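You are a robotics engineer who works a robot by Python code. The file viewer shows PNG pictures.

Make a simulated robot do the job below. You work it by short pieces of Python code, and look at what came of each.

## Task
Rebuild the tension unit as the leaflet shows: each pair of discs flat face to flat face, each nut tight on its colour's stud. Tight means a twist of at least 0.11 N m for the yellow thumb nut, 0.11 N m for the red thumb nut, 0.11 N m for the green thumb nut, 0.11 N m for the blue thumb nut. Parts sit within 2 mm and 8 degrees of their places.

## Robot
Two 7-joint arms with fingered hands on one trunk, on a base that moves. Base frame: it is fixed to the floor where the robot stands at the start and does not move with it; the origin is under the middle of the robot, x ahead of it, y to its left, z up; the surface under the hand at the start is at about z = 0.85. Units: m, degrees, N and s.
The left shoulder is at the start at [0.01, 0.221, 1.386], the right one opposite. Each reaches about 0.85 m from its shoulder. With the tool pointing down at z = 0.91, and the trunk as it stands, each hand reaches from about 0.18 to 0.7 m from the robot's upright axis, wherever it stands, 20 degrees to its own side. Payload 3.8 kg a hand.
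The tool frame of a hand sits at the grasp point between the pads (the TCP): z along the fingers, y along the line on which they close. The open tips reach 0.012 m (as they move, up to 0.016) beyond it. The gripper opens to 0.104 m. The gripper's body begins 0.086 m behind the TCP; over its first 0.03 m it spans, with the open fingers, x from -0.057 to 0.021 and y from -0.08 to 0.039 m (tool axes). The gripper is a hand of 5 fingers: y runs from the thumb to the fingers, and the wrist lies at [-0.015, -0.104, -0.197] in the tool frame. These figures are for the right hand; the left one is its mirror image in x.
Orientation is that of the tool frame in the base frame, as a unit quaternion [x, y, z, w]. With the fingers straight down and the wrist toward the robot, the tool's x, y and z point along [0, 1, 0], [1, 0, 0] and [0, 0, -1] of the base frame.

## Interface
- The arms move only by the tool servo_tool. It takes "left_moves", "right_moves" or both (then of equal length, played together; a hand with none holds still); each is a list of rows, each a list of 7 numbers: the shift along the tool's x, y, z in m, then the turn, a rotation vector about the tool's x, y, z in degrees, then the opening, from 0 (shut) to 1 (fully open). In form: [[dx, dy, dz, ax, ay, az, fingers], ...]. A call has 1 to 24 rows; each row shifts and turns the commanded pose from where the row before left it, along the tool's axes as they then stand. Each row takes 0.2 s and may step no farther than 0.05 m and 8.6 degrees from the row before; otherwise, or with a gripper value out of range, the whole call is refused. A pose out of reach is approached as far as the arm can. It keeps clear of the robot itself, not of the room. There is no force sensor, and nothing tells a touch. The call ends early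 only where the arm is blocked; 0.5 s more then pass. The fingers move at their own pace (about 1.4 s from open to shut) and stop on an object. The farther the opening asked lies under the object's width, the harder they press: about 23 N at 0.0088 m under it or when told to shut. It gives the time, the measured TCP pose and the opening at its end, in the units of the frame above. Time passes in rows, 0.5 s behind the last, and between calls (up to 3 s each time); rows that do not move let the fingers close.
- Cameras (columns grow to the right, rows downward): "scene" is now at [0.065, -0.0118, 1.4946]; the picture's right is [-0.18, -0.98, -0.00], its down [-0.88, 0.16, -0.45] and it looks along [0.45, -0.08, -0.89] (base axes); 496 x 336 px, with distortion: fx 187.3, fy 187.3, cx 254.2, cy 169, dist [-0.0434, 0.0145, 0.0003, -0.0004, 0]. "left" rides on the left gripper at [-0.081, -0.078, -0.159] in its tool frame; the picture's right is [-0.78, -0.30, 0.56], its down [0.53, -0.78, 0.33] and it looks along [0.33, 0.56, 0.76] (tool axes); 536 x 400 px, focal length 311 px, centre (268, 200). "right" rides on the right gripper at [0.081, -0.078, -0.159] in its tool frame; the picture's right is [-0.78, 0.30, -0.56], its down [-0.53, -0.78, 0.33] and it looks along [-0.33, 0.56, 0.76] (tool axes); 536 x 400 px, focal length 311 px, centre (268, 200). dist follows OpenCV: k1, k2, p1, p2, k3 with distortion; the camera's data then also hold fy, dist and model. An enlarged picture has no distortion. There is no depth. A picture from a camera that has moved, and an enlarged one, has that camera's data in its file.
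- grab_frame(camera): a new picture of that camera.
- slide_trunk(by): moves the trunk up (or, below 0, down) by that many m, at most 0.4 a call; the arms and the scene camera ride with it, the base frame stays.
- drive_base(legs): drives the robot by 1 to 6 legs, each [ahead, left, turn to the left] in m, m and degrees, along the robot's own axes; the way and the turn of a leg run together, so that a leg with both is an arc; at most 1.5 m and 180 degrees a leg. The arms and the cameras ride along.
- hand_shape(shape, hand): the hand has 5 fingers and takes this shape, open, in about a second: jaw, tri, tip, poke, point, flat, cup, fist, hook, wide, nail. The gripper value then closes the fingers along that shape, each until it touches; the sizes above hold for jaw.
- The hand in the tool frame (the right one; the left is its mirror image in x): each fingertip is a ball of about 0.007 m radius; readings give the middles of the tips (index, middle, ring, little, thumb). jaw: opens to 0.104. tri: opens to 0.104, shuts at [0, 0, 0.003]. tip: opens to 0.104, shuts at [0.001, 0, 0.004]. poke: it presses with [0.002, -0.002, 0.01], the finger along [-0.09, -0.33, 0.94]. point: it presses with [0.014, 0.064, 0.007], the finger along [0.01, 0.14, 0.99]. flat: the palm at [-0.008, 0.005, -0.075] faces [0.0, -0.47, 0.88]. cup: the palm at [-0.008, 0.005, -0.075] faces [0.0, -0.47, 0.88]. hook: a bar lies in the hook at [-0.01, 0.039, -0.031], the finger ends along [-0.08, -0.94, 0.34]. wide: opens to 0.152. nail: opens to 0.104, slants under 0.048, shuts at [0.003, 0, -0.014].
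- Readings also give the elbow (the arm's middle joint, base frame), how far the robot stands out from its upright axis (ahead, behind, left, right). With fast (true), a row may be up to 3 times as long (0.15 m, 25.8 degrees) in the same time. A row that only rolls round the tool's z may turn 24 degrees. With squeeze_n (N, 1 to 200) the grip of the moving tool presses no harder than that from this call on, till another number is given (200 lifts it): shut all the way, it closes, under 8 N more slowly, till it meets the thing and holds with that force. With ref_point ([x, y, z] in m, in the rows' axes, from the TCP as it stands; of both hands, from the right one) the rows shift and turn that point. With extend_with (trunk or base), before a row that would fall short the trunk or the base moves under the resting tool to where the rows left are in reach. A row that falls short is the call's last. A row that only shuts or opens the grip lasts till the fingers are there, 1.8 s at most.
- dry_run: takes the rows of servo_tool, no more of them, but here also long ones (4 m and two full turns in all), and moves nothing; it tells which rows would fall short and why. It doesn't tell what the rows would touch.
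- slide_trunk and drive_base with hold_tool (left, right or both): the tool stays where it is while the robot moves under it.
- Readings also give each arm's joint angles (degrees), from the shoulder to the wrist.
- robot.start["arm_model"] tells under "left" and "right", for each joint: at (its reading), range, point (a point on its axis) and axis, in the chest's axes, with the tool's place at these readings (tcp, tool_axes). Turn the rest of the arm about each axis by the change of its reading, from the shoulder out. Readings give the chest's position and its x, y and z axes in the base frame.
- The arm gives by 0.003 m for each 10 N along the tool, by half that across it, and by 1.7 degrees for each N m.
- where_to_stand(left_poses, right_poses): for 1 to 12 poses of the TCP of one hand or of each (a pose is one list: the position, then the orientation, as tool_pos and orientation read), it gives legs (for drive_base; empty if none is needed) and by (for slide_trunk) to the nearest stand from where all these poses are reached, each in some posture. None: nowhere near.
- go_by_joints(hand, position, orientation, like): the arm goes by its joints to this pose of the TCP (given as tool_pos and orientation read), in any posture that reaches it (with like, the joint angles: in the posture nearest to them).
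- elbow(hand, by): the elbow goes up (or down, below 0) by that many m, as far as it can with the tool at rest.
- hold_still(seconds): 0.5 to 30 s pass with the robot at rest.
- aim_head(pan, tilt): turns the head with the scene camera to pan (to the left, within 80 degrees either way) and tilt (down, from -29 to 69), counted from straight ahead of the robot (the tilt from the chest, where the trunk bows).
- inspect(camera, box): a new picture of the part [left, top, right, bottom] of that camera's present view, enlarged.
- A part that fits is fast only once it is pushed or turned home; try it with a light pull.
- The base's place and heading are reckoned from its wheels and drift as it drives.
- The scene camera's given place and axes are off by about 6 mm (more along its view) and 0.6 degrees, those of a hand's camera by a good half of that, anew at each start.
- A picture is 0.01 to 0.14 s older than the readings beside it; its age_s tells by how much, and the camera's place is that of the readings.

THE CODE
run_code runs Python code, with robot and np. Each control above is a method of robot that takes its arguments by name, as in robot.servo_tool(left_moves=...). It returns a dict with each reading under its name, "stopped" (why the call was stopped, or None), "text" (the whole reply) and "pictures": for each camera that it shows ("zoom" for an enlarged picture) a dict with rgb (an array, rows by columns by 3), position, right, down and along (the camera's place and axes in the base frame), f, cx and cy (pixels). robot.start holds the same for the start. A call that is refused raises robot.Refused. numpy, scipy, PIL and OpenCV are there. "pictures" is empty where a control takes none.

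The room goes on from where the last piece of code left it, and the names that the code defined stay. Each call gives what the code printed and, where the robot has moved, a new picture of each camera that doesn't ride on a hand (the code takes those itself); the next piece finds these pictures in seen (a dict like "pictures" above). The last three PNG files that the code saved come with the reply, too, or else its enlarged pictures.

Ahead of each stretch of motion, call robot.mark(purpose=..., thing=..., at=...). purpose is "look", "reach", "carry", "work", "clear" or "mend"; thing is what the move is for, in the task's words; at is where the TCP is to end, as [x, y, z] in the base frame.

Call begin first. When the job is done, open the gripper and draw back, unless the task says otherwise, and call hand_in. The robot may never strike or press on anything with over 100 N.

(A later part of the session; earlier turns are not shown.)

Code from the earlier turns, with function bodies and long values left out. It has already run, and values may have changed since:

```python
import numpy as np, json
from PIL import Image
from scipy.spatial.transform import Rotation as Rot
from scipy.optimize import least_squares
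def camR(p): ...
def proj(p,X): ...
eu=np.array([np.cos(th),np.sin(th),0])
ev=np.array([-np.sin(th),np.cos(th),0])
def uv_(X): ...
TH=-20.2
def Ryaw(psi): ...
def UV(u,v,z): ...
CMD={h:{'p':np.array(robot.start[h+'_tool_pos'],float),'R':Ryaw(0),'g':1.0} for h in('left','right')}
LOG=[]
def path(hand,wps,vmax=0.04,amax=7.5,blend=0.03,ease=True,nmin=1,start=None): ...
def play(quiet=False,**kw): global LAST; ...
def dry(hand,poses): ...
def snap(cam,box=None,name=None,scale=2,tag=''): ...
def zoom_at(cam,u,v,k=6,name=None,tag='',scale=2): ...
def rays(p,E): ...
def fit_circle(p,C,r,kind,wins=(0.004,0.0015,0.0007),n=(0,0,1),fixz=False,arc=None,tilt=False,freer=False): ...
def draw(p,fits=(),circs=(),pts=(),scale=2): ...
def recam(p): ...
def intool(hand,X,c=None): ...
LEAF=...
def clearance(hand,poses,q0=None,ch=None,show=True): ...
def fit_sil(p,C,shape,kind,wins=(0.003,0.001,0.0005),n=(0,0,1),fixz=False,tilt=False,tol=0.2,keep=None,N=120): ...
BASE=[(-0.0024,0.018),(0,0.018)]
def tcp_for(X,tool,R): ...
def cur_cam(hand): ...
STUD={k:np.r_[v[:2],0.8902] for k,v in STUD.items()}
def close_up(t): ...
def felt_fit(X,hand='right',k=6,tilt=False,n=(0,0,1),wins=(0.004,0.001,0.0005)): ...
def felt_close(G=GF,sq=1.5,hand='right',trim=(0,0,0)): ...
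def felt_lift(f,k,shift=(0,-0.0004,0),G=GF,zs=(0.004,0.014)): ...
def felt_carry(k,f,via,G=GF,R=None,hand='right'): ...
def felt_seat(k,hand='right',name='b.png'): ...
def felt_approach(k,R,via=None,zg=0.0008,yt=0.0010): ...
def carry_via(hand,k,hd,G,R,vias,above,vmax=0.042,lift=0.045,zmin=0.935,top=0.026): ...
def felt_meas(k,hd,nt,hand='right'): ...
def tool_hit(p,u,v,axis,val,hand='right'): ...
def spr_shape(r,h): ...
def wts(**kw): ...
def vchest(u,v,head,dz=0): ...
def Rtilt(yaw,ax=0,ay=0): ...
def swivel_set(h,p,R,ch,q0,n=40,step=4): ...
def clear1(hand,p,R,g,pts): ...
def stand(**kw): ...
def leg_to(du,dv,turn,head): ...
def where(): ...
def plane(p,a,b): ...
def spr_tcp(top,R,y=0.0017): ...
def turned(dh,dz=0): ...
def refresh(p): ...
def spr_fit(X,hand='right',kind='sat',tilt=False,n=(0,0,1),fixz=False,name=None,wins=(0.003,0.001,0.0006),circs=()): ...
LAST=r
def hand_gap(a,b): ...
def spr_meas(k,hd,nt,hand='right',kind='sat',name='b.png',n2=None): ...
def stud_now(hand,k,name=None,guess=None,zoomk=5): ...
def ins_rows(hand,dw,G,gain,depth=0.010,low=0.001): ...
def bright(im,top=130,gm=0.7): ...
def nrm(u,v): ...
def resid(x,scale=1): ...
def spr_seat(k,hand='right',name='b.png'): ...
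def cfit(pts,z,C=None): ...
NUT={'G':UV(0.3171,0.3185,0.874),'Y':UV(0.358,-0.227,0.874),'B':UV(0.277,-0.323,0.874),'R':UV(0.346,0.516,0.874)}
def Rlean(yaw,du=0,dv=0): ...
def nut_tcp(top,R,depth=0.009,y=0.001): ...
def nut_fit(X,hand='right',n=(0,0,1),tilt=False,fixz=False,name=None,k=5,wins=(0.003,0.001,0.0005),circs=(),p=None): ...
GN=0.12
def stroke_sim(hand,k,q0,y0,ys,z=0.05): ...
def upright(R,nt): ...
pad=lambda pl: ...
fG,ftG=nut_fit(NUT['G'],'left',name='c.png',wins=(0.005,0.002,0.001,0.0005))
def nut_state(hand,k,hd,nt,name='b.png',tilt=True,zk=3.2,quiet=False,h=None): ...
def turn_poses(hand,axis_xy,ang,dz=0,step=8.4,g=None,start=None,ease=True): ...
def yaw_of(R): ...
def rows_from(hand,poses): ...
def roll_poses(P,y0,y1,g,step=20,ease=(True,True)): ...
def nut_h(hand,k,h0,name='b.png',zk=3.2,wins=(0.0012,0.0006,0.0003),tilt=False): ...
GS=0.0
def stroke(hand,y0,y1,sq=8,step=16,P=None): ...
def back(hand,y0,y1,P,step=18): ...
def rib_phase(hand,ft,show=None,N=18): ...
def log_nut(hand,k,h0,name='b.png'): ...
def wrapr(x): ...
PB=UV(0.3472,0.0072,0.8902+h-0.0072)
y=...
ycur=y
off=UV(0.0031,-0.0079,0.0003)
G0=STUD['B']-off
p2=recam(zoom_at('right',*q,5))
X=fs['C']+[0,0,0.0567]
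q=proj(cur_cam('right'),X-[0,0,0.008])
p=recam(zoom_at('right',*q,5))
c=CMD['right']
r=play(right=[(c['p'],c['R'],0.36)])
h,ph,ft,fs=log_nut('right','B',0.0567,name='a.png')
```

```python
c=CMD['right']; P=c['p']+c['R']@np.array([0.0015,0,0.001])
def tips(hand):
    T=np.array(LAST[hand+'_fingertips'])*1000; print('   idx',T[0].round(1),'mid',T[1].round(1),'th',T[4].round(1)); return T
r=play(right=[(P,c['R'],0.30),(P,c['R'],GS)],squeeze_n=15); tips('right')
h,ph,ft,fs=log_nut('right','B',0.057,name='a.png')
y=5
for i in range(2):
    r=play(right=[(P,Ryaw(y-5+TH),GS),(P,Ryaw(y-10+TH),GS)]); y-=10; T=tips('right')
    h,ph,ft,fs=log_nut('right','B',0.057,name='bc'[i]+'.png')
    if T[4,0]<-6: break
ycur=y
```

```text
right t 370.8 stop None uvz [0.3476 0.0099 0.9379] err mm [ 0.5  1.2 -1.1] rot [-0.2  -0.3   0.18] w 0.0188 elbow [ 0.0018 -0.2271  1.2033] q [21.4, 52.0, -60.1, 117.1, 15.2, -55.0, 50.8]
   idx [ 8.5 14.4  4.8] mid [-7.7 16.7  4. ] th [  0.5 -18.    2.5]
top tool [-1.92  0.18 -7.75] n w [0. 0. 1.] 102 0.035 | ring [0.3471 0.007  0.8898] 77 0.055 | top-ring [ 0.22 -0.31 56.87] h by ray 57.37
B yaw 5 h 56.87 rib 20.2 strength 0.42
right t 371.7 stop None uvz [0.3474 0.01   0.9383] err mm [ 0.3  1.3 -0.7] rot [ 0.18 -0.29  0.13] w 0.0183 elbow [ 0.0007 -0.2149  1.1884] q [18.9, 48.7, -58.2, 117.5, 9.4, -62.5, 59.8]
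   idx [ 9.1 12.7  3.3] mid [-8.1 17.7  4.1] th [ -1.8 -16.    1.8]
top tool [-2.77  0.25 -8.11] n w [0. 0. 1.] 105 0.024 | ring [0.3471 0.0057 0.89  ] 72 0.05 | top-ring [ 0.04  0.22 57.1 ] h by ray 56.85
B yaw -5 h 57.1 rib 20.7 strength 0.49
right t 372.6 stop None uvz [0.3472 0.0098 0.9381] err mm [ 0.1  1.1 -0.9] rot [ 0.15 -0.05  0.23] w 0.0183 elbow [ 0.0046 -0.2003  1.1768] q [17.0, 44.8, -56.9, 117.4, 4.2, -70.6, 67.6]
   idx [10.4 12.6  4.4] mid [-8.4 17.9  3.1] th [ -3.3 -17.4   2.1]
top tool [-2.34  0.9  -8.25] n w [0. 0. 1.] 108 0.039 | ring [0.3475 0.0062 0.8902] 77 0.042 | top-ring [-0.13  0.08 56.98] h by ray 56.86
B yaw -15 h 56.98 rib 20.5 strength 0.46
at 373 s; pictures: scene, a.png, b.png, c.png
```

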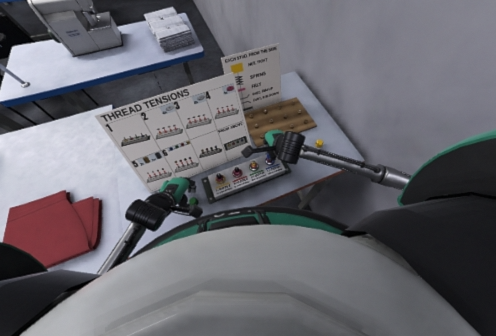

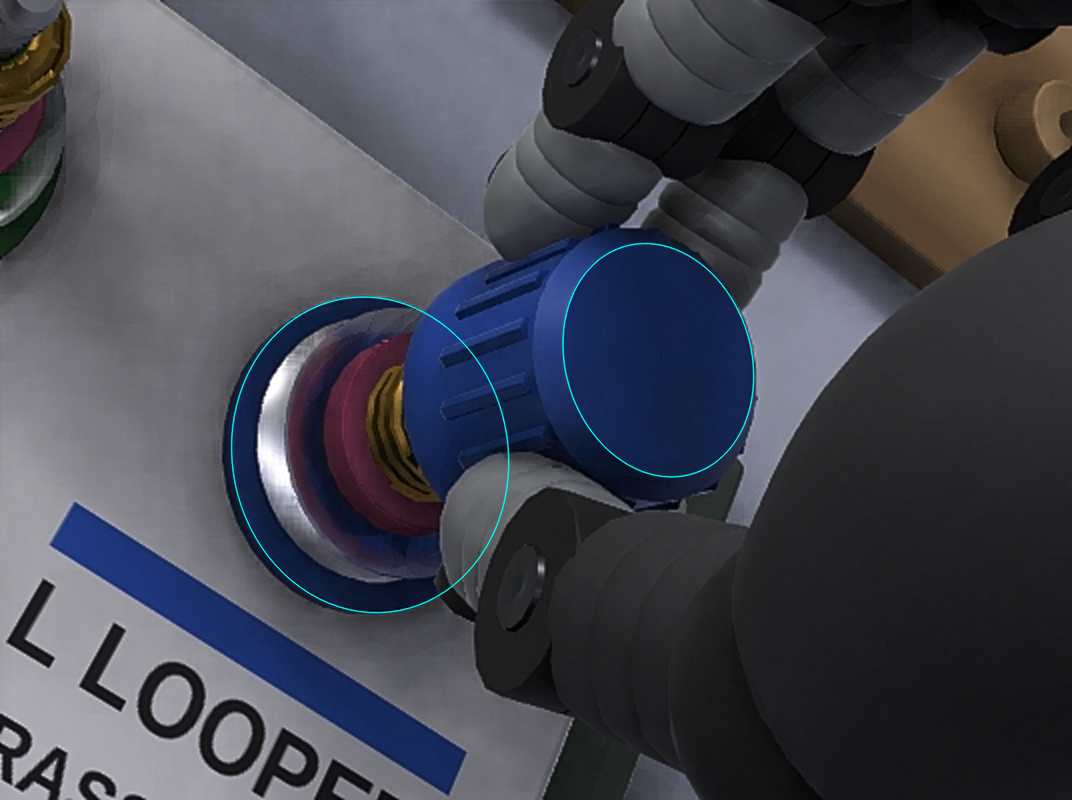

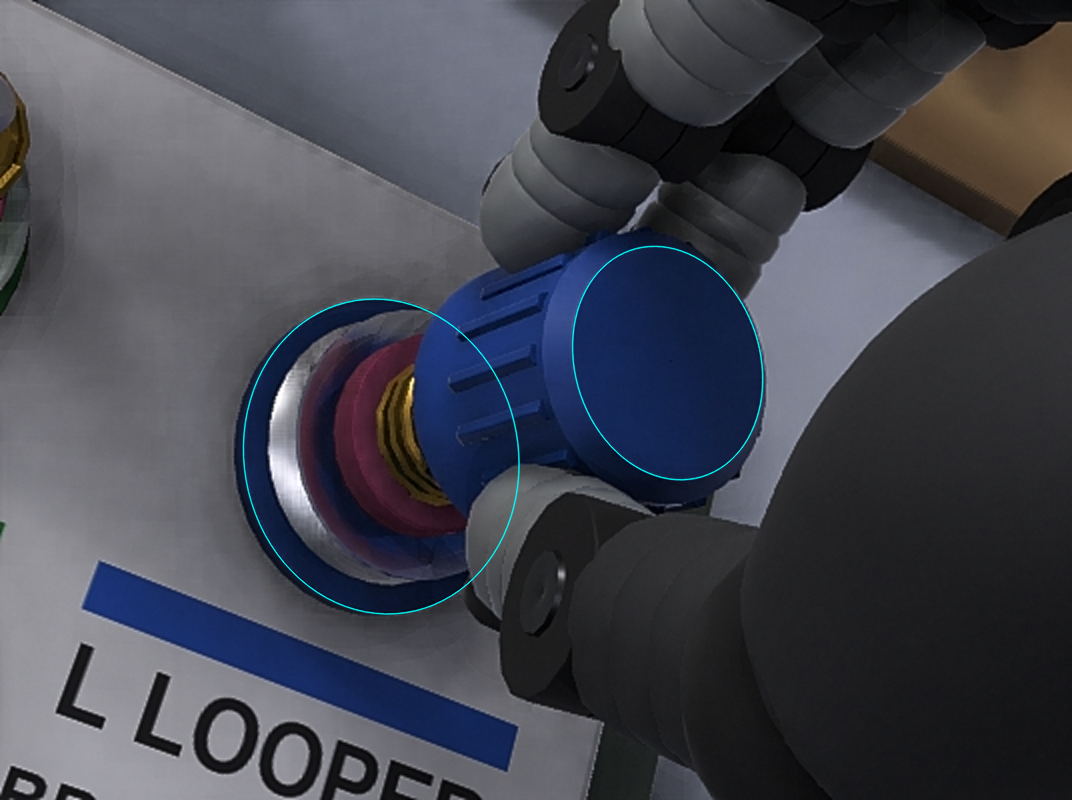

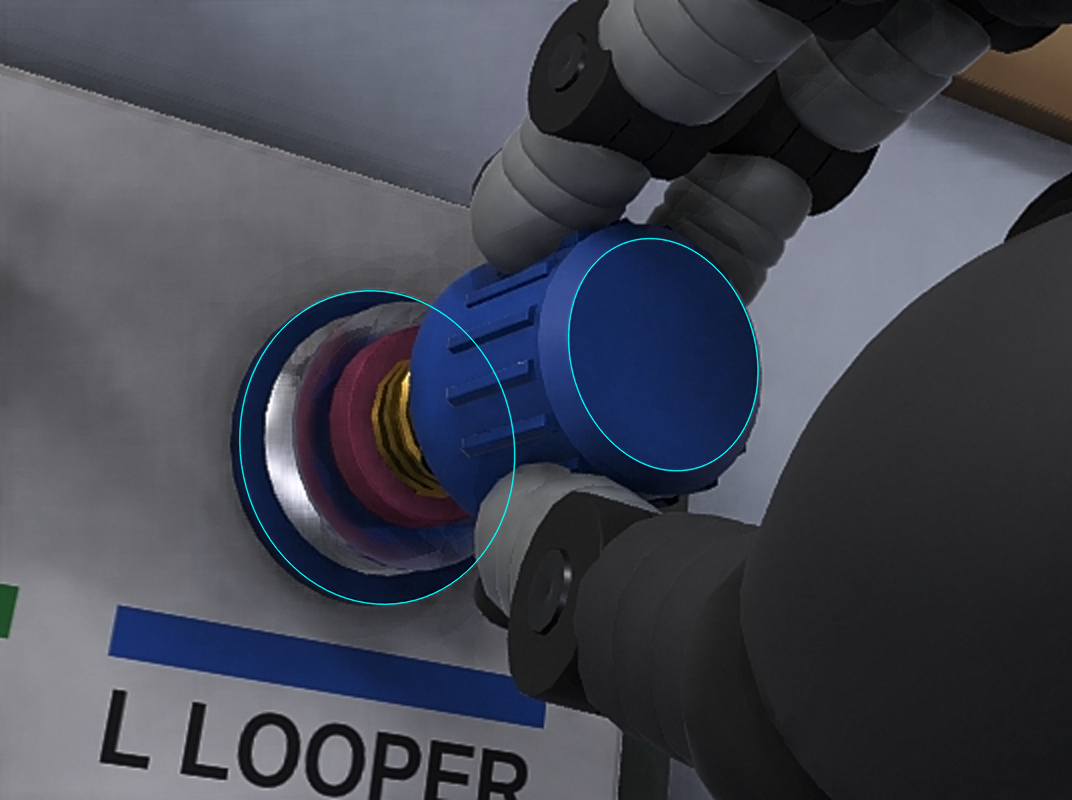

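```python
r=play(right=[(P,Ryaw(y-7+TH),GS),(P,Ryaw(y-14+TH),GS)]); y-=14; ycur=y; T=tips('right')
h,ph,ft,fs=log_nut('right','B',0.057,name='a.png')
def ref_pics(hand):
    return [snap(hand,[l,t,l+134,t+100]) for t in (0,100,200,300) for l in (0,134,268,402)]
RP0=ref_pics('right'); RD0=dict(LAST)
p=snap('right',name='b.png')
```

```text
right t 373.5 stop None uvz [0.3478 0.0117 0.9393] err mm [0.7 3.  0.3] rot [ 0.15 -0.07  0.53] w 0.0167 elbow [ 0.0077 -0.1741  1.1561] q [15.4, 38.6, -55.4, 115.7, -1.8, -81.4, 76.8]
   idx [ 9.5 12.3  3.3] mid [-9.2 18.3  3.9] th [ -5.3 -15.8   1.2]
top tool [-3.69  1.82 -7.9 ] n w [0. 0. 1.] 109 0.044 | ring [0.3469 0.0047 0.8899] 84 0.049 | top-ring [-0.1  -0.11 56.97] h by ray 57.13
B yaw -29 h 56.97 rib 19.7 strength 0.54
at 373 s; pictures: scene, a.png, b.png
```

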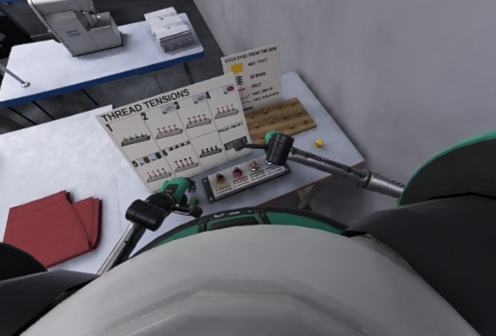

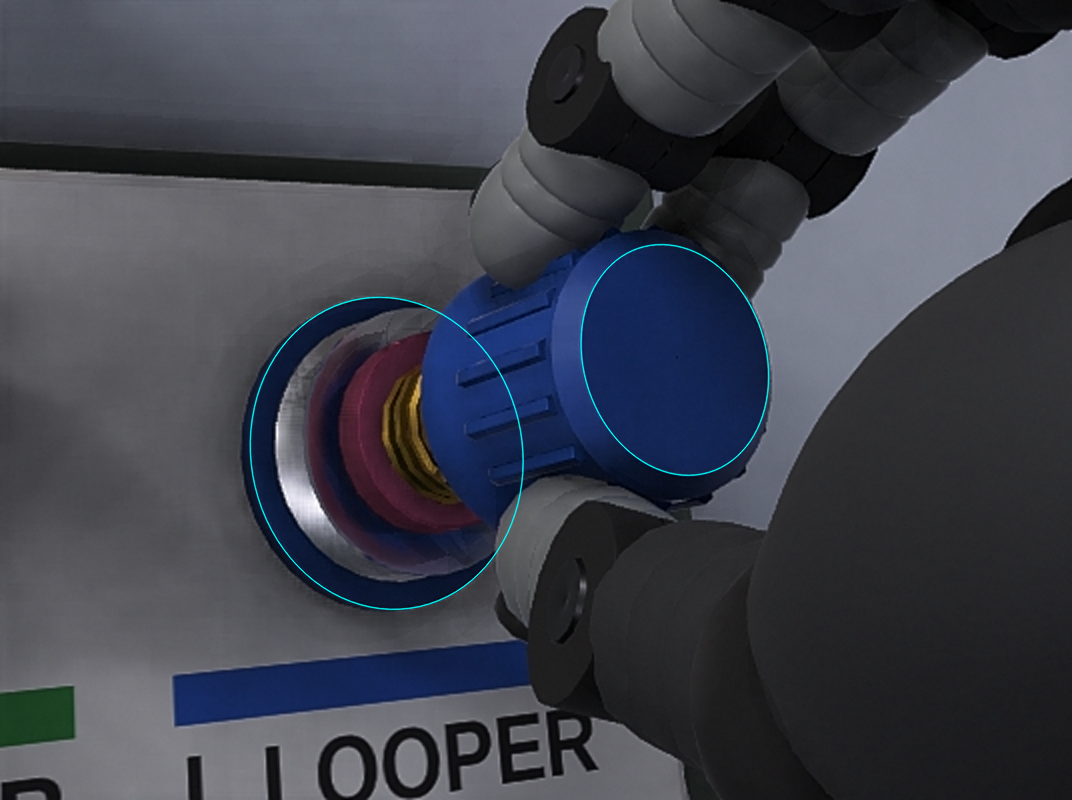

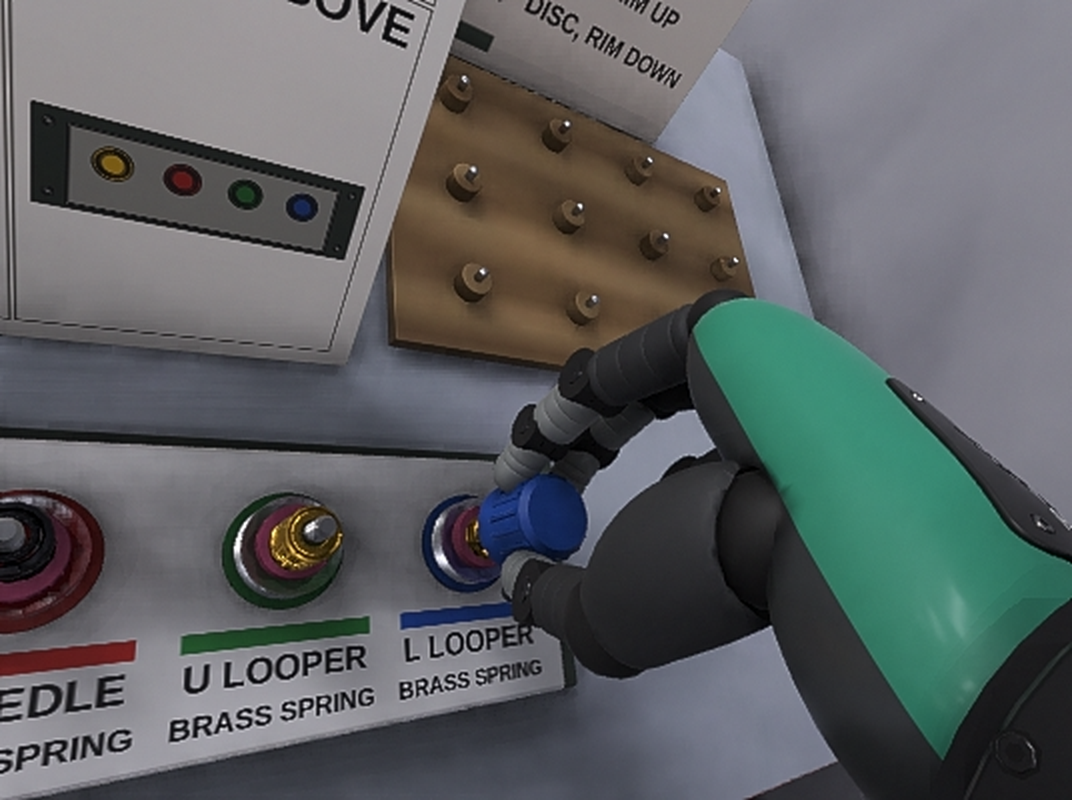

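```python
import cv2
print(LEAF)
c=CMD['right']
robot.mark(purpose="clear",thing="blue thumb nut",at=[float(x) for x in c['p']+[0,0,0.03]])
r=play(right=[(c['p'],c['R'],0.38)]); tips('right')
RP1=ref_pics('right'); RD1=dict(LAST)
h,ph,ft,fs=log_nut('right','B',0.057,name='a.png')
```

```text
{'L1': (array([0.42, 0.85]), array([0.567, 1.113]), 0.045, 0.471), 'L2': (array([0.639, 0.85 ]), array([0.765, 1.075]), -0.199, 0.055)}
right t 375.1 stop None uvz [0.3467 0.0088 0.9401] err mm [-0.4  0.1  1.1] rot [ 0.03  0.25 -0.3 ] w 0.0392 elbow [ 0.0077 -0.1741  1.1561] q [15.4, 38.5, -55.2, 115.8, -1.8, -82.0, 77.0]
   idx [ 8.  26.8  4.1] mid [-9.1 28.1  3.6] th [  0.4 -27.4   2.6]
top tool [-1.02  1.36 -7.96] n w [0. 0. 1.] 96 0.051 | ring [0.348  0.0072 0.8895] 80 0.055 | top-ring [-0.25  0.03 57.38] h by ray 57.38
B yaw -29 h 57.38 rib 22.0 strength 0.45
at 375 s; pictures: scene, a.png
```

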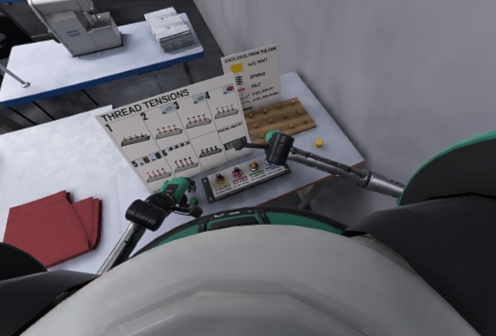

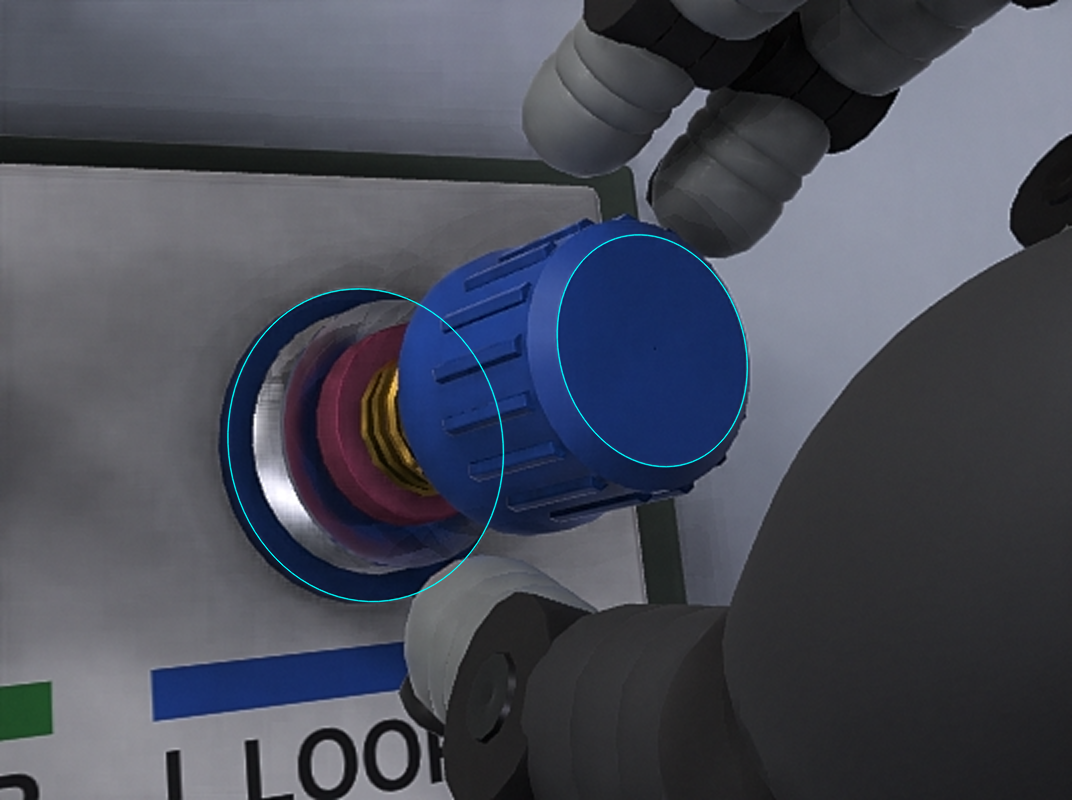

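```python
def depth_pts(p,E):
    o,d=rays(p,E); out=np.full((len(E),3),np.nan); kind=np.zeros(len(E),int)
    U0=np.array([o@eu,o@ev,o[2]]); D=np.c_[d@eu,d@ev,d[:,2]]; best=np.full(len(E),np.inf)
    def upd(t,ok,k):
        m=ok&(t>0.05)&(t<best); best[m]=t[m]; kind[m]=k
    for k,(a,b,v0,v1) in enumerate(LEAF.values()):
        n=np.array([b[1]-a[1],0,-(b[0]-a[0])]); t=((np.array([a[0],0,a[1]])-U0)@n)/(D@n); X=U0+t[:,None]*D
        upd(t,(X[:,1]>v0)&(X[:,1]<v1)&(X[:,2]>a[1])&(X[:,2]<b[1]),k+1)
    t=(0.8878-U0[2])/D[:,2]; X=U0+t[:,None]*D
    upd(t,(X[:,0]>0.295)&(X[:,0]<0.378)&(X[:,1]>-0.03)&(X[:,1]<0.24),3)
    lab=(kind==3)&(X[:,0]>0.327); kind[lab]=-1
    t=(0.86-U0[2])/D[:,2]; X=U0+t[:,None]*D
    upd(t,(X[:,0]>0.23)&(X[:,0]<0.8)&(X[:,1]>-0.38),4)
    return o+best[:,None]*d,kind
def spring_back(hand,A,B,show=None,use=(1,2,3)):
    X=[];Q=[];PI=[];K=[]
    for a,b in zip(A,B):
        a=recam(a); ga=cv2.cvtColor(a['rgb'],cv2.COLOR_RGB2GRAY); gb=cv2.cvtColor(b['rgb'],cv2.COLOR_RGB2GRAY)
        ga=cv2.GaussianBlur(ga,(0,0),1.0); gb=cv2.GaussianBlur(gb,(0,0),1.0)
        gb=np.clip(gb.astype(float)*ga.mean()/gb.mean(),0,255).astype(np.uint8)
        e=cv2.goodFeaturesToTrack(ga,120,0.05,10,blockSize=9)
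        if e is None: continue
        e1,st,er=cv2.calcOpticalFlowPyrLK(ga,gb,e,None,winSize=(31,31),maxLevel=3)
        e2,st2,_=cv2.calcOpticalFlowPyrLK(gb,ga,e1,None,winSize=(31,31),maxLevel=3)
        mev=cv2.cornerMinEigenVal(ga,9); e=e[:,0]; e1=e1[:,0]
        ok=(st[:,0]>0)&(st2[:,0]>0)&(np.linalg.norm(e2[:,0]-e,axis=1)<0.2)&(mev[e[:,1].astype(int),e[:,0].astype(int)]>3e-4)&(np.linalg.norm(e1-e,axis=1)>0.3)
        ok&=(e1>16).all(1)&(e1[:,0]<ga.shape[1]-16)&(e1[:,1]<ga.shape[0]-16)&(e>16).all(1)&(e[:,0]<ga.shape[1]-16)&(e[:,1]<ga.shape[0]-16)
        if not ok.any(): continue
        Xw,kd=depth_pts(a,e[ok]+0.5); m=np.isin(kd,use)
        X+=list(Xw[m]); K+=list(kd[m]); Q+=list(np.c_[(e1[ok][m,0]+0.5-a['cx'])/a['f'],(e1[ok][m,1]+0.5-a['cy'])/a['f']])
    X=np.array(X);Q=np.array(Q);K=np.array(K); c=A[0]['cmd'][hand]; a=recam(A[0]); Rc=camR(a); o=np.array(a['position'])
    def res(x):
        dR=c['R']@Rot.from_rotvec(np.radians(x[3:])).as_matrix()@c['R'].T; o2=c['p']+c['R']@x[:3]*1e-3+dR@(o-c['p'])
        Y=(X-o2)@(dR@Rc); return ((Y[:,:2]/Y[:,2:]-Q)*311).ravel()
    x=np.zeros(6)
    for fs_ in (1,0.2,0.06): s=least_squares(res,x,loss='cauchy',f_scale=fs_); x=s.x
    e=np.linalg.norm(res(x).reshape(-1,2),axis=1); inl=e<0.15
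    J=least_squares(lambda x:res(x).reshape(-1,2)[inl].ravel(),x).jac; sd=np.sqrt(np.diag(np.linalg.inv(J.T@J)))*np.sqrt((e[inl]**2).mean()/2)
    print('n',len(X),'inl',[(int(k),int((inl&(K==k)).sum())) for k in set(K)],'shift mm',x[:3].round(2),'turn deg',x[3:].round(3),'sd',sd.round(3),'-> torque about',round(x[5]/1.7,2),'Nm')
    return x
x=spring_back('right',RP0,RP1); x=spring_back('right',RP0,RP1,use=(1,2,3,4))
```

```text
n 238 inl [(1, 20), (2, 48), (3, 168)] shift mm [-2.56  0.33 -0.37] turn deg [ 0.086 -0.144  0.609] sd [0.002 0.001 0.004 0.001 0.002 0.001] -> torque about 0.36 Nm
n 256 inl [(1, 20), (2, 48), (3, 168), (4, 9)] shift mm [-2.56  0.33 -0.37] turn deg [ 0.086 -0.145  0.61 ] sd [0.002 0.001 0.004 0.001 0.002 0.001] -> torque about 0.36 Nm
at 375 s; pictures: none, as the robot has not moved
```

```python
f,ftG=nut_fit(ftG['C'],'left',name='a.png',k=4)
p=snap('left',name='b.png')
cR=CMD['right']; RyR=Ryaw(-10+TH)
hovY=nut_tcp(NUT['Y'],RyR,y=0.0005)+[0,0,0.028]
plR=path('right',[(cR['p']+[0,0,0.03],cR['R'],0.38),(UV(0.355,-0.12,0.965),Ryaw(-18+TH),0.38),(hovY+[0,0,0.015],RyR,0.37),(hovY,RyR,0.37)],vmax=0.035,blend=0.02)
print(len(plR)); clearance('right',plR); dry('right',plR)
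# reach of the left hand at G
PG=STUD['G']+[0,0,0.056]; cL=CMD['left']
for y0_ in (40,25,10):
    pl=[(cL['p']+[0,0,0.08],cL['R'],0.2),(PG+[0,0,0.02],Ryaw(y0_+TH),0.2)]+[(PG,Ryaw(y_+TH),0.2) for y_ in range(y0_,-230,-15)]
    print(y0_); dry('left',pl)
```

```text
sil [0.3144 0.3183 0.8733] tool mm [-1.32 -1.36 23.21] n tool [ 0.  0. -1.] 96 0.088
top [0.314  0.3181 0.874 ] tool mm [-1.62 -1.62 22.5 ] n tool [ 0.  0. -1.] 118 0.04
10
right clear {'wall': (0.055, 7, 38), 'L1': (0.091, 0, 4), 'L2': (0.243, 9, 6), 'ik': 0.0001} q end [ 17.  65. -49.  94.  35. -32.  41.]
every row is in reach
right fingertips at the last pose, as now bent (base frame): [[0.285, -0.341, 0.893], [0.277, -0.357, 0.893], [0.239, -0.353, 0.953], [0.232, -0.362, 0.959], [0.234, -0.321, 0.894]]
40
left hand would fall short: row 2, 3, 4, 5, 6, 7 (row 2: the arm would meet the robot's body; short by 0.072 m and 18.0 degrees; another posture of the arm reaches the last pose; with extend_with the robot looks for a place from which the rows are in reach)
left fingertips at the last pose, as now bent (base frame): [[0.345, -0.025, 0.943], [0.33, -0.035, 0.943], [0.336, -0.072, 1.002], [0.327, -0.079, 1.009], [0.368, -0.074, 0.944]]
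25
left hand would fall short: row 2, 3, 4, 5, 6 (row 2: the arm would meet the robot's body; short by 0.057 m and 11.0 degrees; another posture of the arm reaches the last pose; with extend_with the robot looks for a place from which the rows are in reach)
left fingertips at the last pose, as now bent (base frame): [[0.345, -0.025, 0.943], [0.33, -0.035, 0.943], [0.336, -0.072, 1.002], [0.327, -0.079, 1.009], [0.368, -0.074, 0.944]]
10
left hand would fall short: row 2, 3, 4, 5 (row 2: the arm would meet the other arm; short by 0.043 m and 6.0 degrees; another posture of the arm reaches the last pose; with extend_with the robot looks for a place from which the rows are in reach)
left fingertips at the last pose, as now bent (base frame): [[0.345, -0.025, 0.943], [0.33, -0.035, 0.943], [0.336, -0.072, 1.002], [0.327, -0.079, 1.009], [0.368, -0.074, 0.944]]
at 375 s; pictures: scene, a.png, b.png
```

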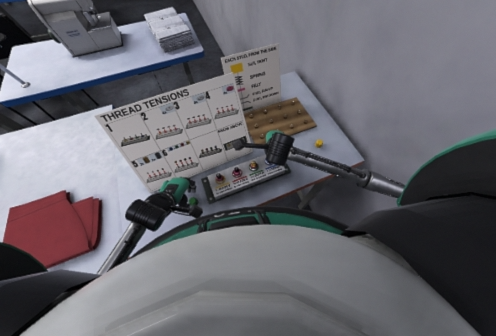

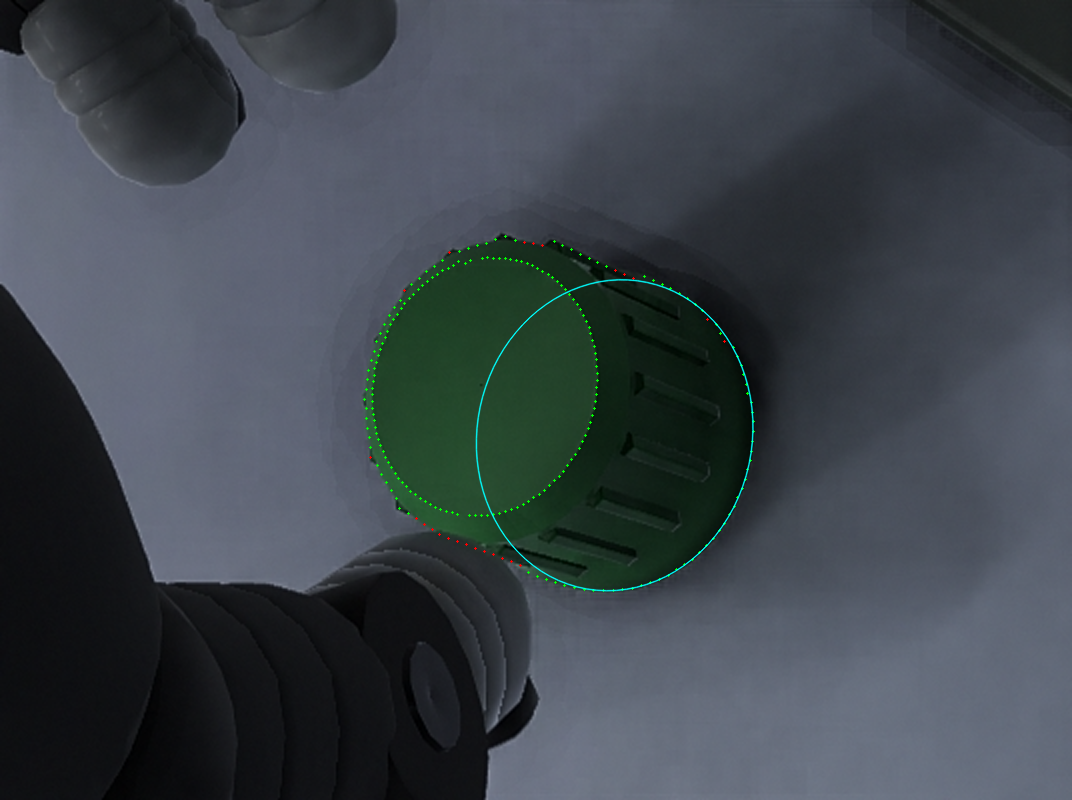

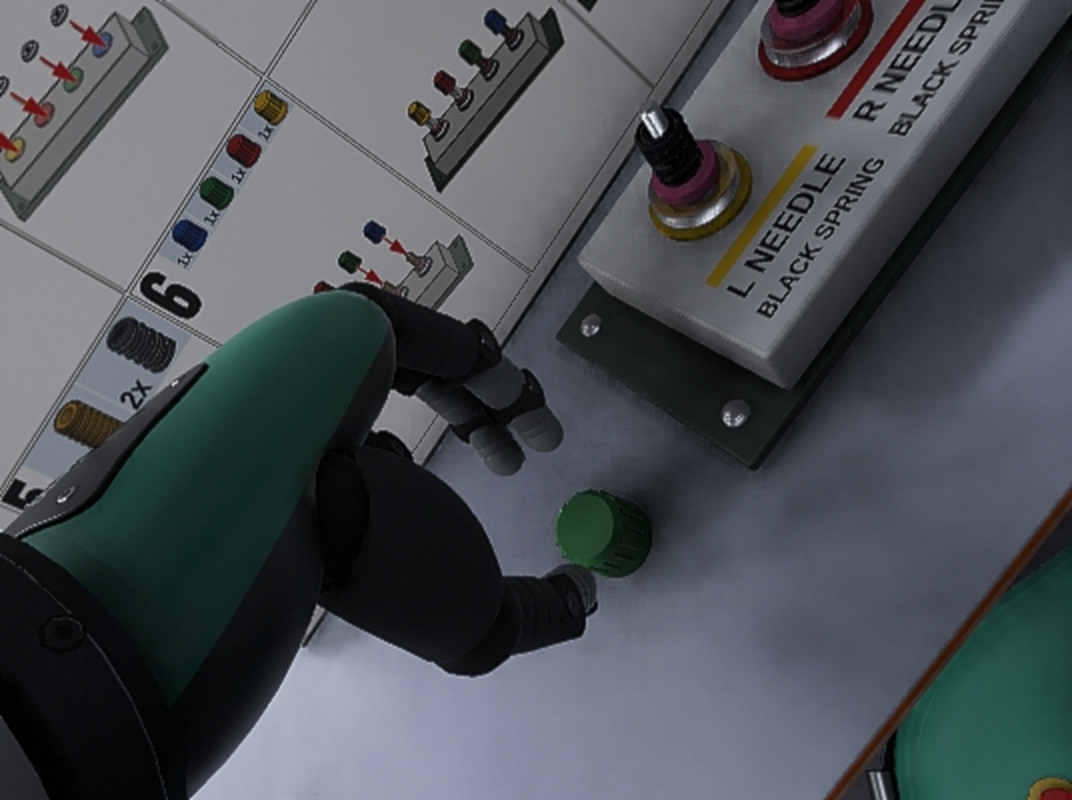

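```python
cL=CMD['left']; gG=nut_tcp(ftG['C'],cL['R'],y=0.0005)
gG[:2]=cL['p'][:2]+(gG-cL['p'])[:2]*0.9
plL=path('left',[(np.r_[gG[:2],gG[2]+0.015],cL['R'],0.37),(gG,cL['R'],0.35)],vmax=0.007,blend=0.004)
print(len(plL),len(plR))
robot.mark(purpose="reach",thing="green thumb nut and yellow thumb nut",at=[float(x) for x in gG])
r=play(left=plL,right=plR,squeeze_n=3)
f,ftG=nut_fit(ftG['C'],'left',name='a.png',k=4)
f,ftY=nut_fit(NUT['Y'],'right',name='b.png',k=4,wins=(0.005,0.002,0.001,0.0005))
tips('left');tips('right')
```

```text
6 10
left t 377.7 stop None uvz [0.3161 0.3204 0.8687] err mm [2.3 2.  0.2] rot [ 0.    0.   -0.13] w 0.0374 elbow [-0.0156  0.5874  1.1449] q [-29.9, 29.0, -18.9, 119.4, -0.1, -45.9, 23.4]
right t 377.7 stop None uvz [ 0.3556 -0.2242  0.8959] err mm [-1.6  1.8 -0.6] rot [ 0.1   0.06 -0.21] w 0.0384 elbow [-0.0319 -0.2614  1.2526] q [17.1, 65.3, -50.4, 94.3, 33.6, -31.6, 42.9]
sil [0.3142 0.3178 0.8725] tool mm [-0.45  0.59 -3.98] n tool [ 0.  0. -1.] 99 0.127
top [0.3133 0.3174 0.874 ] tool mm [-1.09 -0.06 -5.54] n tool [ 0.  0. -1.] 114 0.044
sil [ 0.3579 -0.2268  0.8747] tool mm [-0.65  0.86 21.84] n tool [ 0.  0. -1.] 101 0.094
top [ 0.3581 -0.2271  0.8744] tool mm [-0.97  1.04 22.13] n tool [ 0.  0. -1.] 113 0.032
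   idx [-8.6 24.9  3.8] mid [ 8.8 25.6  4. ] th [  0.2 -27.3   2.4]
   idx [ 9.1 26.6  3.9] mid [-8.6 26.6  4.3] th [  0.4 -27.4   2.6]
at 378 s; pictures: scene, a.png, b.png
```

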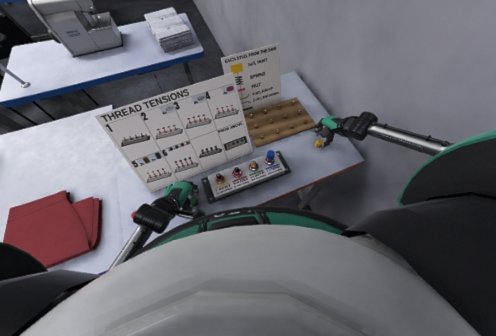

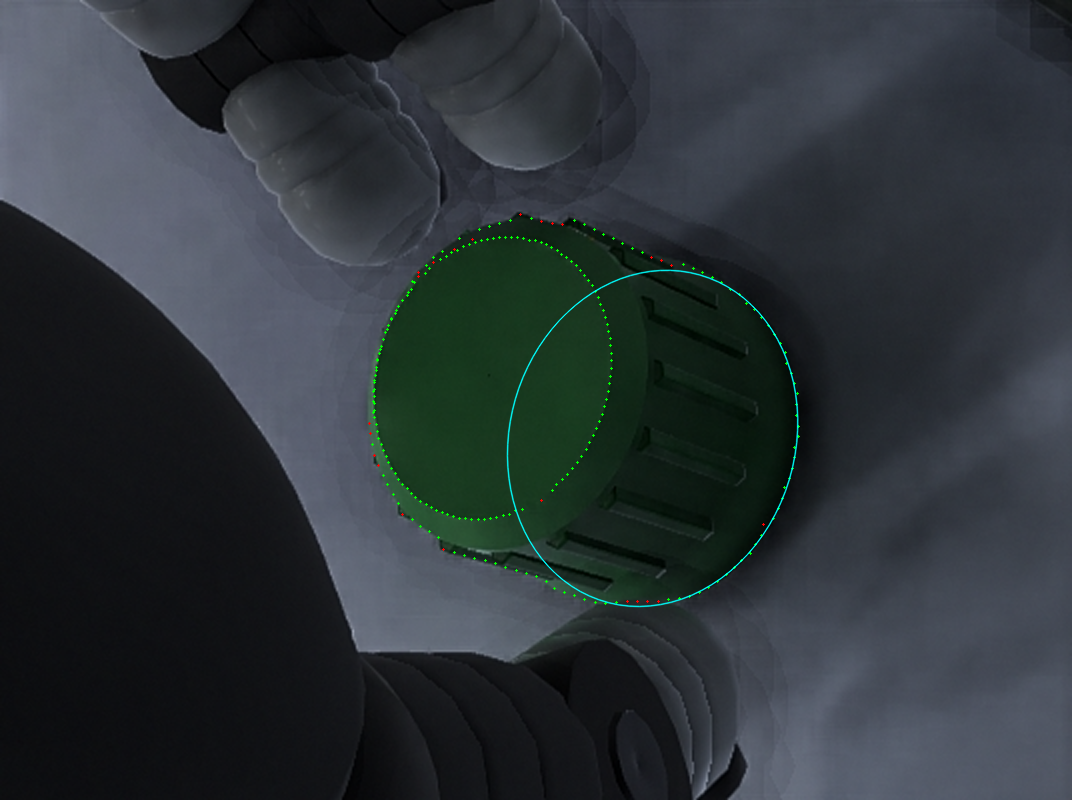

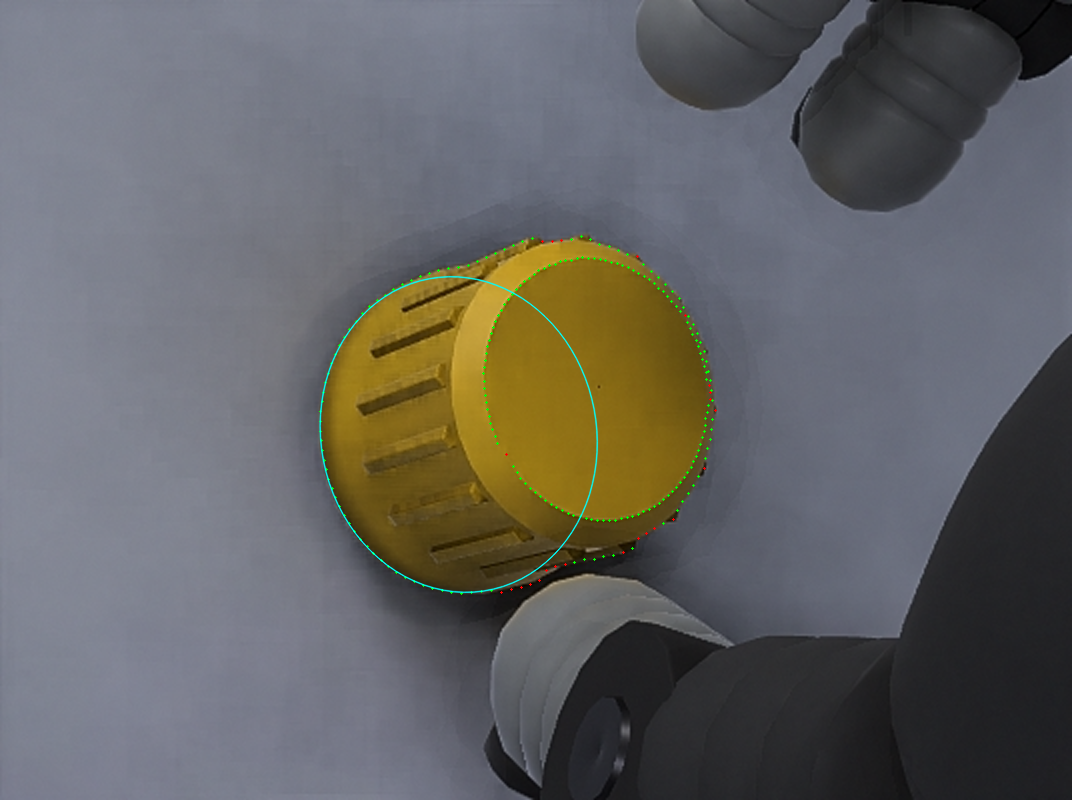

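```python
cL=CMD['left']; cR=CMD['right']; gY=nut_tcp(ftY['C'],cR['R'],y=0.0005)
gY[:2]=cR['p'][:2]+(gY-cR['p'])[:2]*0.9
plR=path('right',[(np.r_[gY[:2],gY[2]+0.015],cR['R'],0.37),(gY,cR['R'],0.35)],vmax=0.007,blend=0.004)
plL=[(cL['p'],cL['R'],g_) for g_ in (0.28,0.24,0.2,GN,GN,GN)]
r=play(left=plL,right=plR,squeeze_n=3)
f,ftG=nut_fit(ftG['C'],'left',name='a.png',k=4,tilt=True)
f,ftY=nut_fit(ftY['C'],'right',name='b.png',k=4)
tips('left');tips('right')
for y0_ in (20,10,0,-10,-20):
    pl=[(cL['p']+[0,0,0.09],cL['R'],0.2),(PG+[0,0,0.02],Ryaw(y0_+TH),0.2)]+[(PG,Ryaw(y_+TH),0.2) for y_ in range(y0_,-240,-15)]
    print(y0_); t=robot.dry_run(left_moves=rows_from('left',pl))['text']; print(t.split('\n')[0])
```

```text
left t 379.2 stop None uvz [0.3162 0.3203 0.8689] err mm [2.4 1.9 0.4] rot [-0.04  0.11 -0.13] w 0.0197 elbow [-0.0156  0.5874  1.1449] q [-29.9, 29.1, -18.9, 119.4, -0.1, -46.0, 23.4]
right t 379.2 stop None uvz [ 0.3564 -0.2268  0.8695] err mm [-1.1  0.2  0.6] rot [ 0.1   0.06 -0.21] w 0.037 elbow [-0.026  -0.2524  1.2393] q [16.8, 61.4, -51.2, 88.8, 32.1, -29.0, 41.7]
sil [0.3154 0.3174 0.8732] tool mm [-0.3   1.83 -4.71] n tool [ 0.001  0.01  -1.   ] 82 0.108
top [0.3151 0.3173 0.8736] tool mm [-0.46  1.6  -5.06] n tool [-0.004 -0.006 -1.   ] 117 0.031
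sil [ 0.3575 -0.2259  0.8745] tool mm [ 1.03 -0.26 -5.65] n tool [ 0.  0. -1.] 96 0.092
top [ 0.3574 -0.2261  0.8747] tool mm [ 0.83 -0.31 -5.83] n tool [ 0.  0. -1.] 101 0.04
   idx [-9.5 16.2  4.8] mid [ 9.3 17.8  3.8] th [ -0.4 -19.8   3.1]
   idx [ 9.2 25.2  4.4] mid [-8.6 25.8  3.6] th [  0.  -26.2   3.4]
20
every row is in reach
10
every row is in reach
0
every row is in reach
-10
every row is in reach
-20
every row is in reach
at 379 s; pictures: scene, a.png, b.png
```

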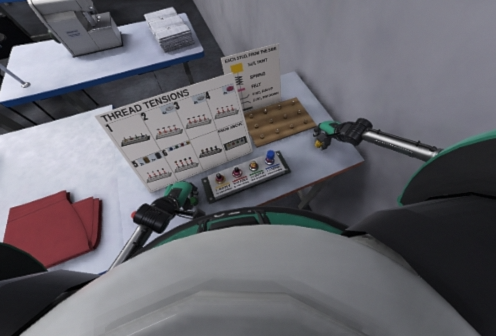

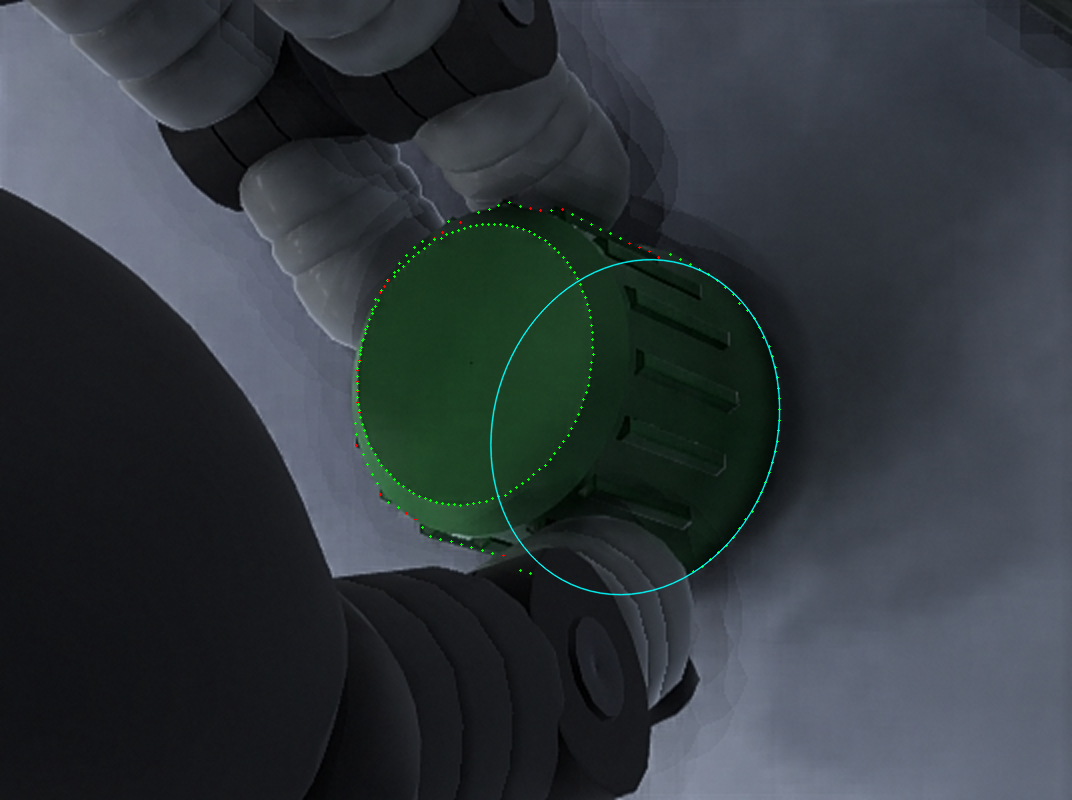

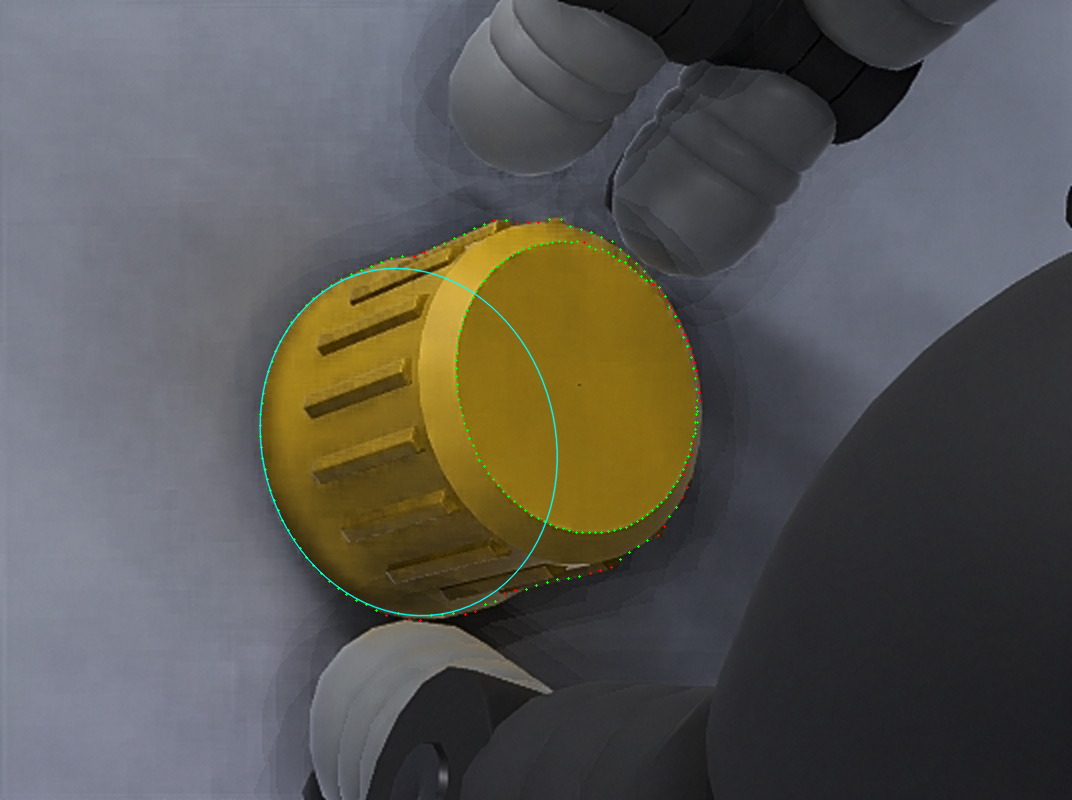

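```python
cL=CMD['left']; cR=CMD['right']
hdL=intool('left',ftG['C']); ntL=cL['R'].T@ftG['n']
Y0=22.5; RG=Ryaw(Y0+TH); hovG=tcp_for(STUD['G']+[0,0,0.0745],hdL,RG)
plL=path('left',[(cL['p']+[0,0,0.025],cL['R'],GN),(UV(0.315,0.27,0.965),Ryaw(-15+TH),GN),(UV(0.335,0.11,0.972),Ryaw(15+TH),GN),(hovG+[0,0,0.008],RG,GN),(hovG,RG,GN)],vmax=0.032,blend=0.022)
plL=[(cL['p']+[0,0,0.004],cL['R'],GN)]+plL
print(len(plL)); 
for p_,R_,g_ in plL: print(uv_(p_),round(yaw_of(R_)),round(hand_gap((p_,R_,g_),(cR['p'],cR['R'],0.2)),3))
clearance('left',plL); dry('left',plL)
PG=STUD['G']+[0,0,0.054]
st=roll_poses(PG,Y0,-225,0.4,16)
clearance('left',plL+st); print(min(hand_gap(q_,(cR['p'],cR['R'],0.2)) for q_ in st))
```

```text
13
[0.3138 0.3184 0.8725] -25 0.355
[0.3139 0.3179 0.8838] -25 0.355
[0.3141 0.3088 0.9071] -23 0.344
[0.3145 0.2918 0.9328] -20 0.323
[0.3152 0.2734 0.9561] -16 0.303
[0.3178 0.2475 0.966 ] -11 0.271
[0.3216 0.217  0.9673] -5 0.232
[0.3254 0.1864 0.9687] 1 0.194
[0.3293 0.1559 0.97  ] 6 0.158
[0.3332 0.1253 0.9712] 12 0.125
[0.339  0.0953 0.9702] 18 0.095
[0.3439 0.0762 0.9664] 22 0.076
[0.345  0.0718 0.9596] 22 0.068
left clear {'wall': (0.315, 12, 26), 'L1': (0.077, 0, 1), 'L2': (0.284, 12, 5), 'ik': 0.0002} q end [  1. -20. -43.  88. -50. -91.  72.]
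every row is in reach
left fingertips at the last pose, as now bent (base frame): [[0.368, -0.06, 0.955], [0.368, -0.042, 0.956], [0.343, -0.028, 1.019], [0.341, -0.016, 1.025], [0.332, -0.052, 0.957]]
left clear {'wall': (0.315, 12, 26), 'L1': (0.057, 30, 26), 'L2': (0.249, 30, 26), 'ik': 0.004} q end [  61.  -19.  -90.   32.   80. -106. -159.]
0.06121155061955927
at 379 s; pictures: scene
```

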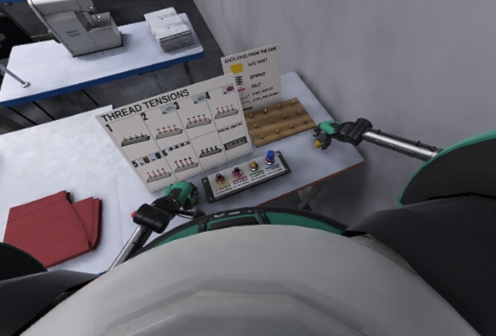

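```python
robot.mark(purpose="carry",thing="green thumb nut",at=[float(x) for x in hovG])
plR=[(cR['p'],cR['R'],g_) for g_ in (0.28,0.24,0.2,GN)]
r=play(left=plL,right=plR,squeeze_n=3)
ft,fs=nut_state('left','G',hdL,ntL,name='a.png')
f,ftY=nut_fit(ftY['C'],'right',name='b.png',k=4,tilt=True)
```

```text
left t 382.3 stop None uvz [0.3464 0.0738 0.9598] err mm [1.4 2.  0.2] rot [-0.32 -0.17  0.13] w 0.0195 elbow [0.1244 0.35   1.1115] q [12.4, -8.4, -54.5, 89.1, -32.6, -100.8, 83.2]
right t 382.3 stop None uvz [ 0.3565 -0.2265  0.8696] err mm [-1.   0.5  0.7] rot [ 0.1   0.06 -0.21] w 0.0211 elbow [-0.0279 -0.2506  1.2385] q [16.8, 61.3, -51.2, 88.7, 32.0, -28.9, 41.7]
top tool [-0.77  1.53 -4.87] n tool [-0.006 -0.026 -1.   ] n w [-0.026 -0.007  1.   ] 103 0.077 | ring [0.3477 0.074  0.8882] 83 0.106 | top-ring [-1.65 -1.83 76.27]
sil [ 0.3572 -0.2273  0.874 ] tool mm [-0.39 -0.26 -5.18] n tool [-0.033  0.007 -0.999] 90 0.093
top [ 0.3571 -0.2268  0.8745] tool mm [ 0.06 -0.49 -5.58] n tool [ 0.    -0.007 -1.   ] 113 0.03
at 382 s; pictures: scene, a.png, b.png
```

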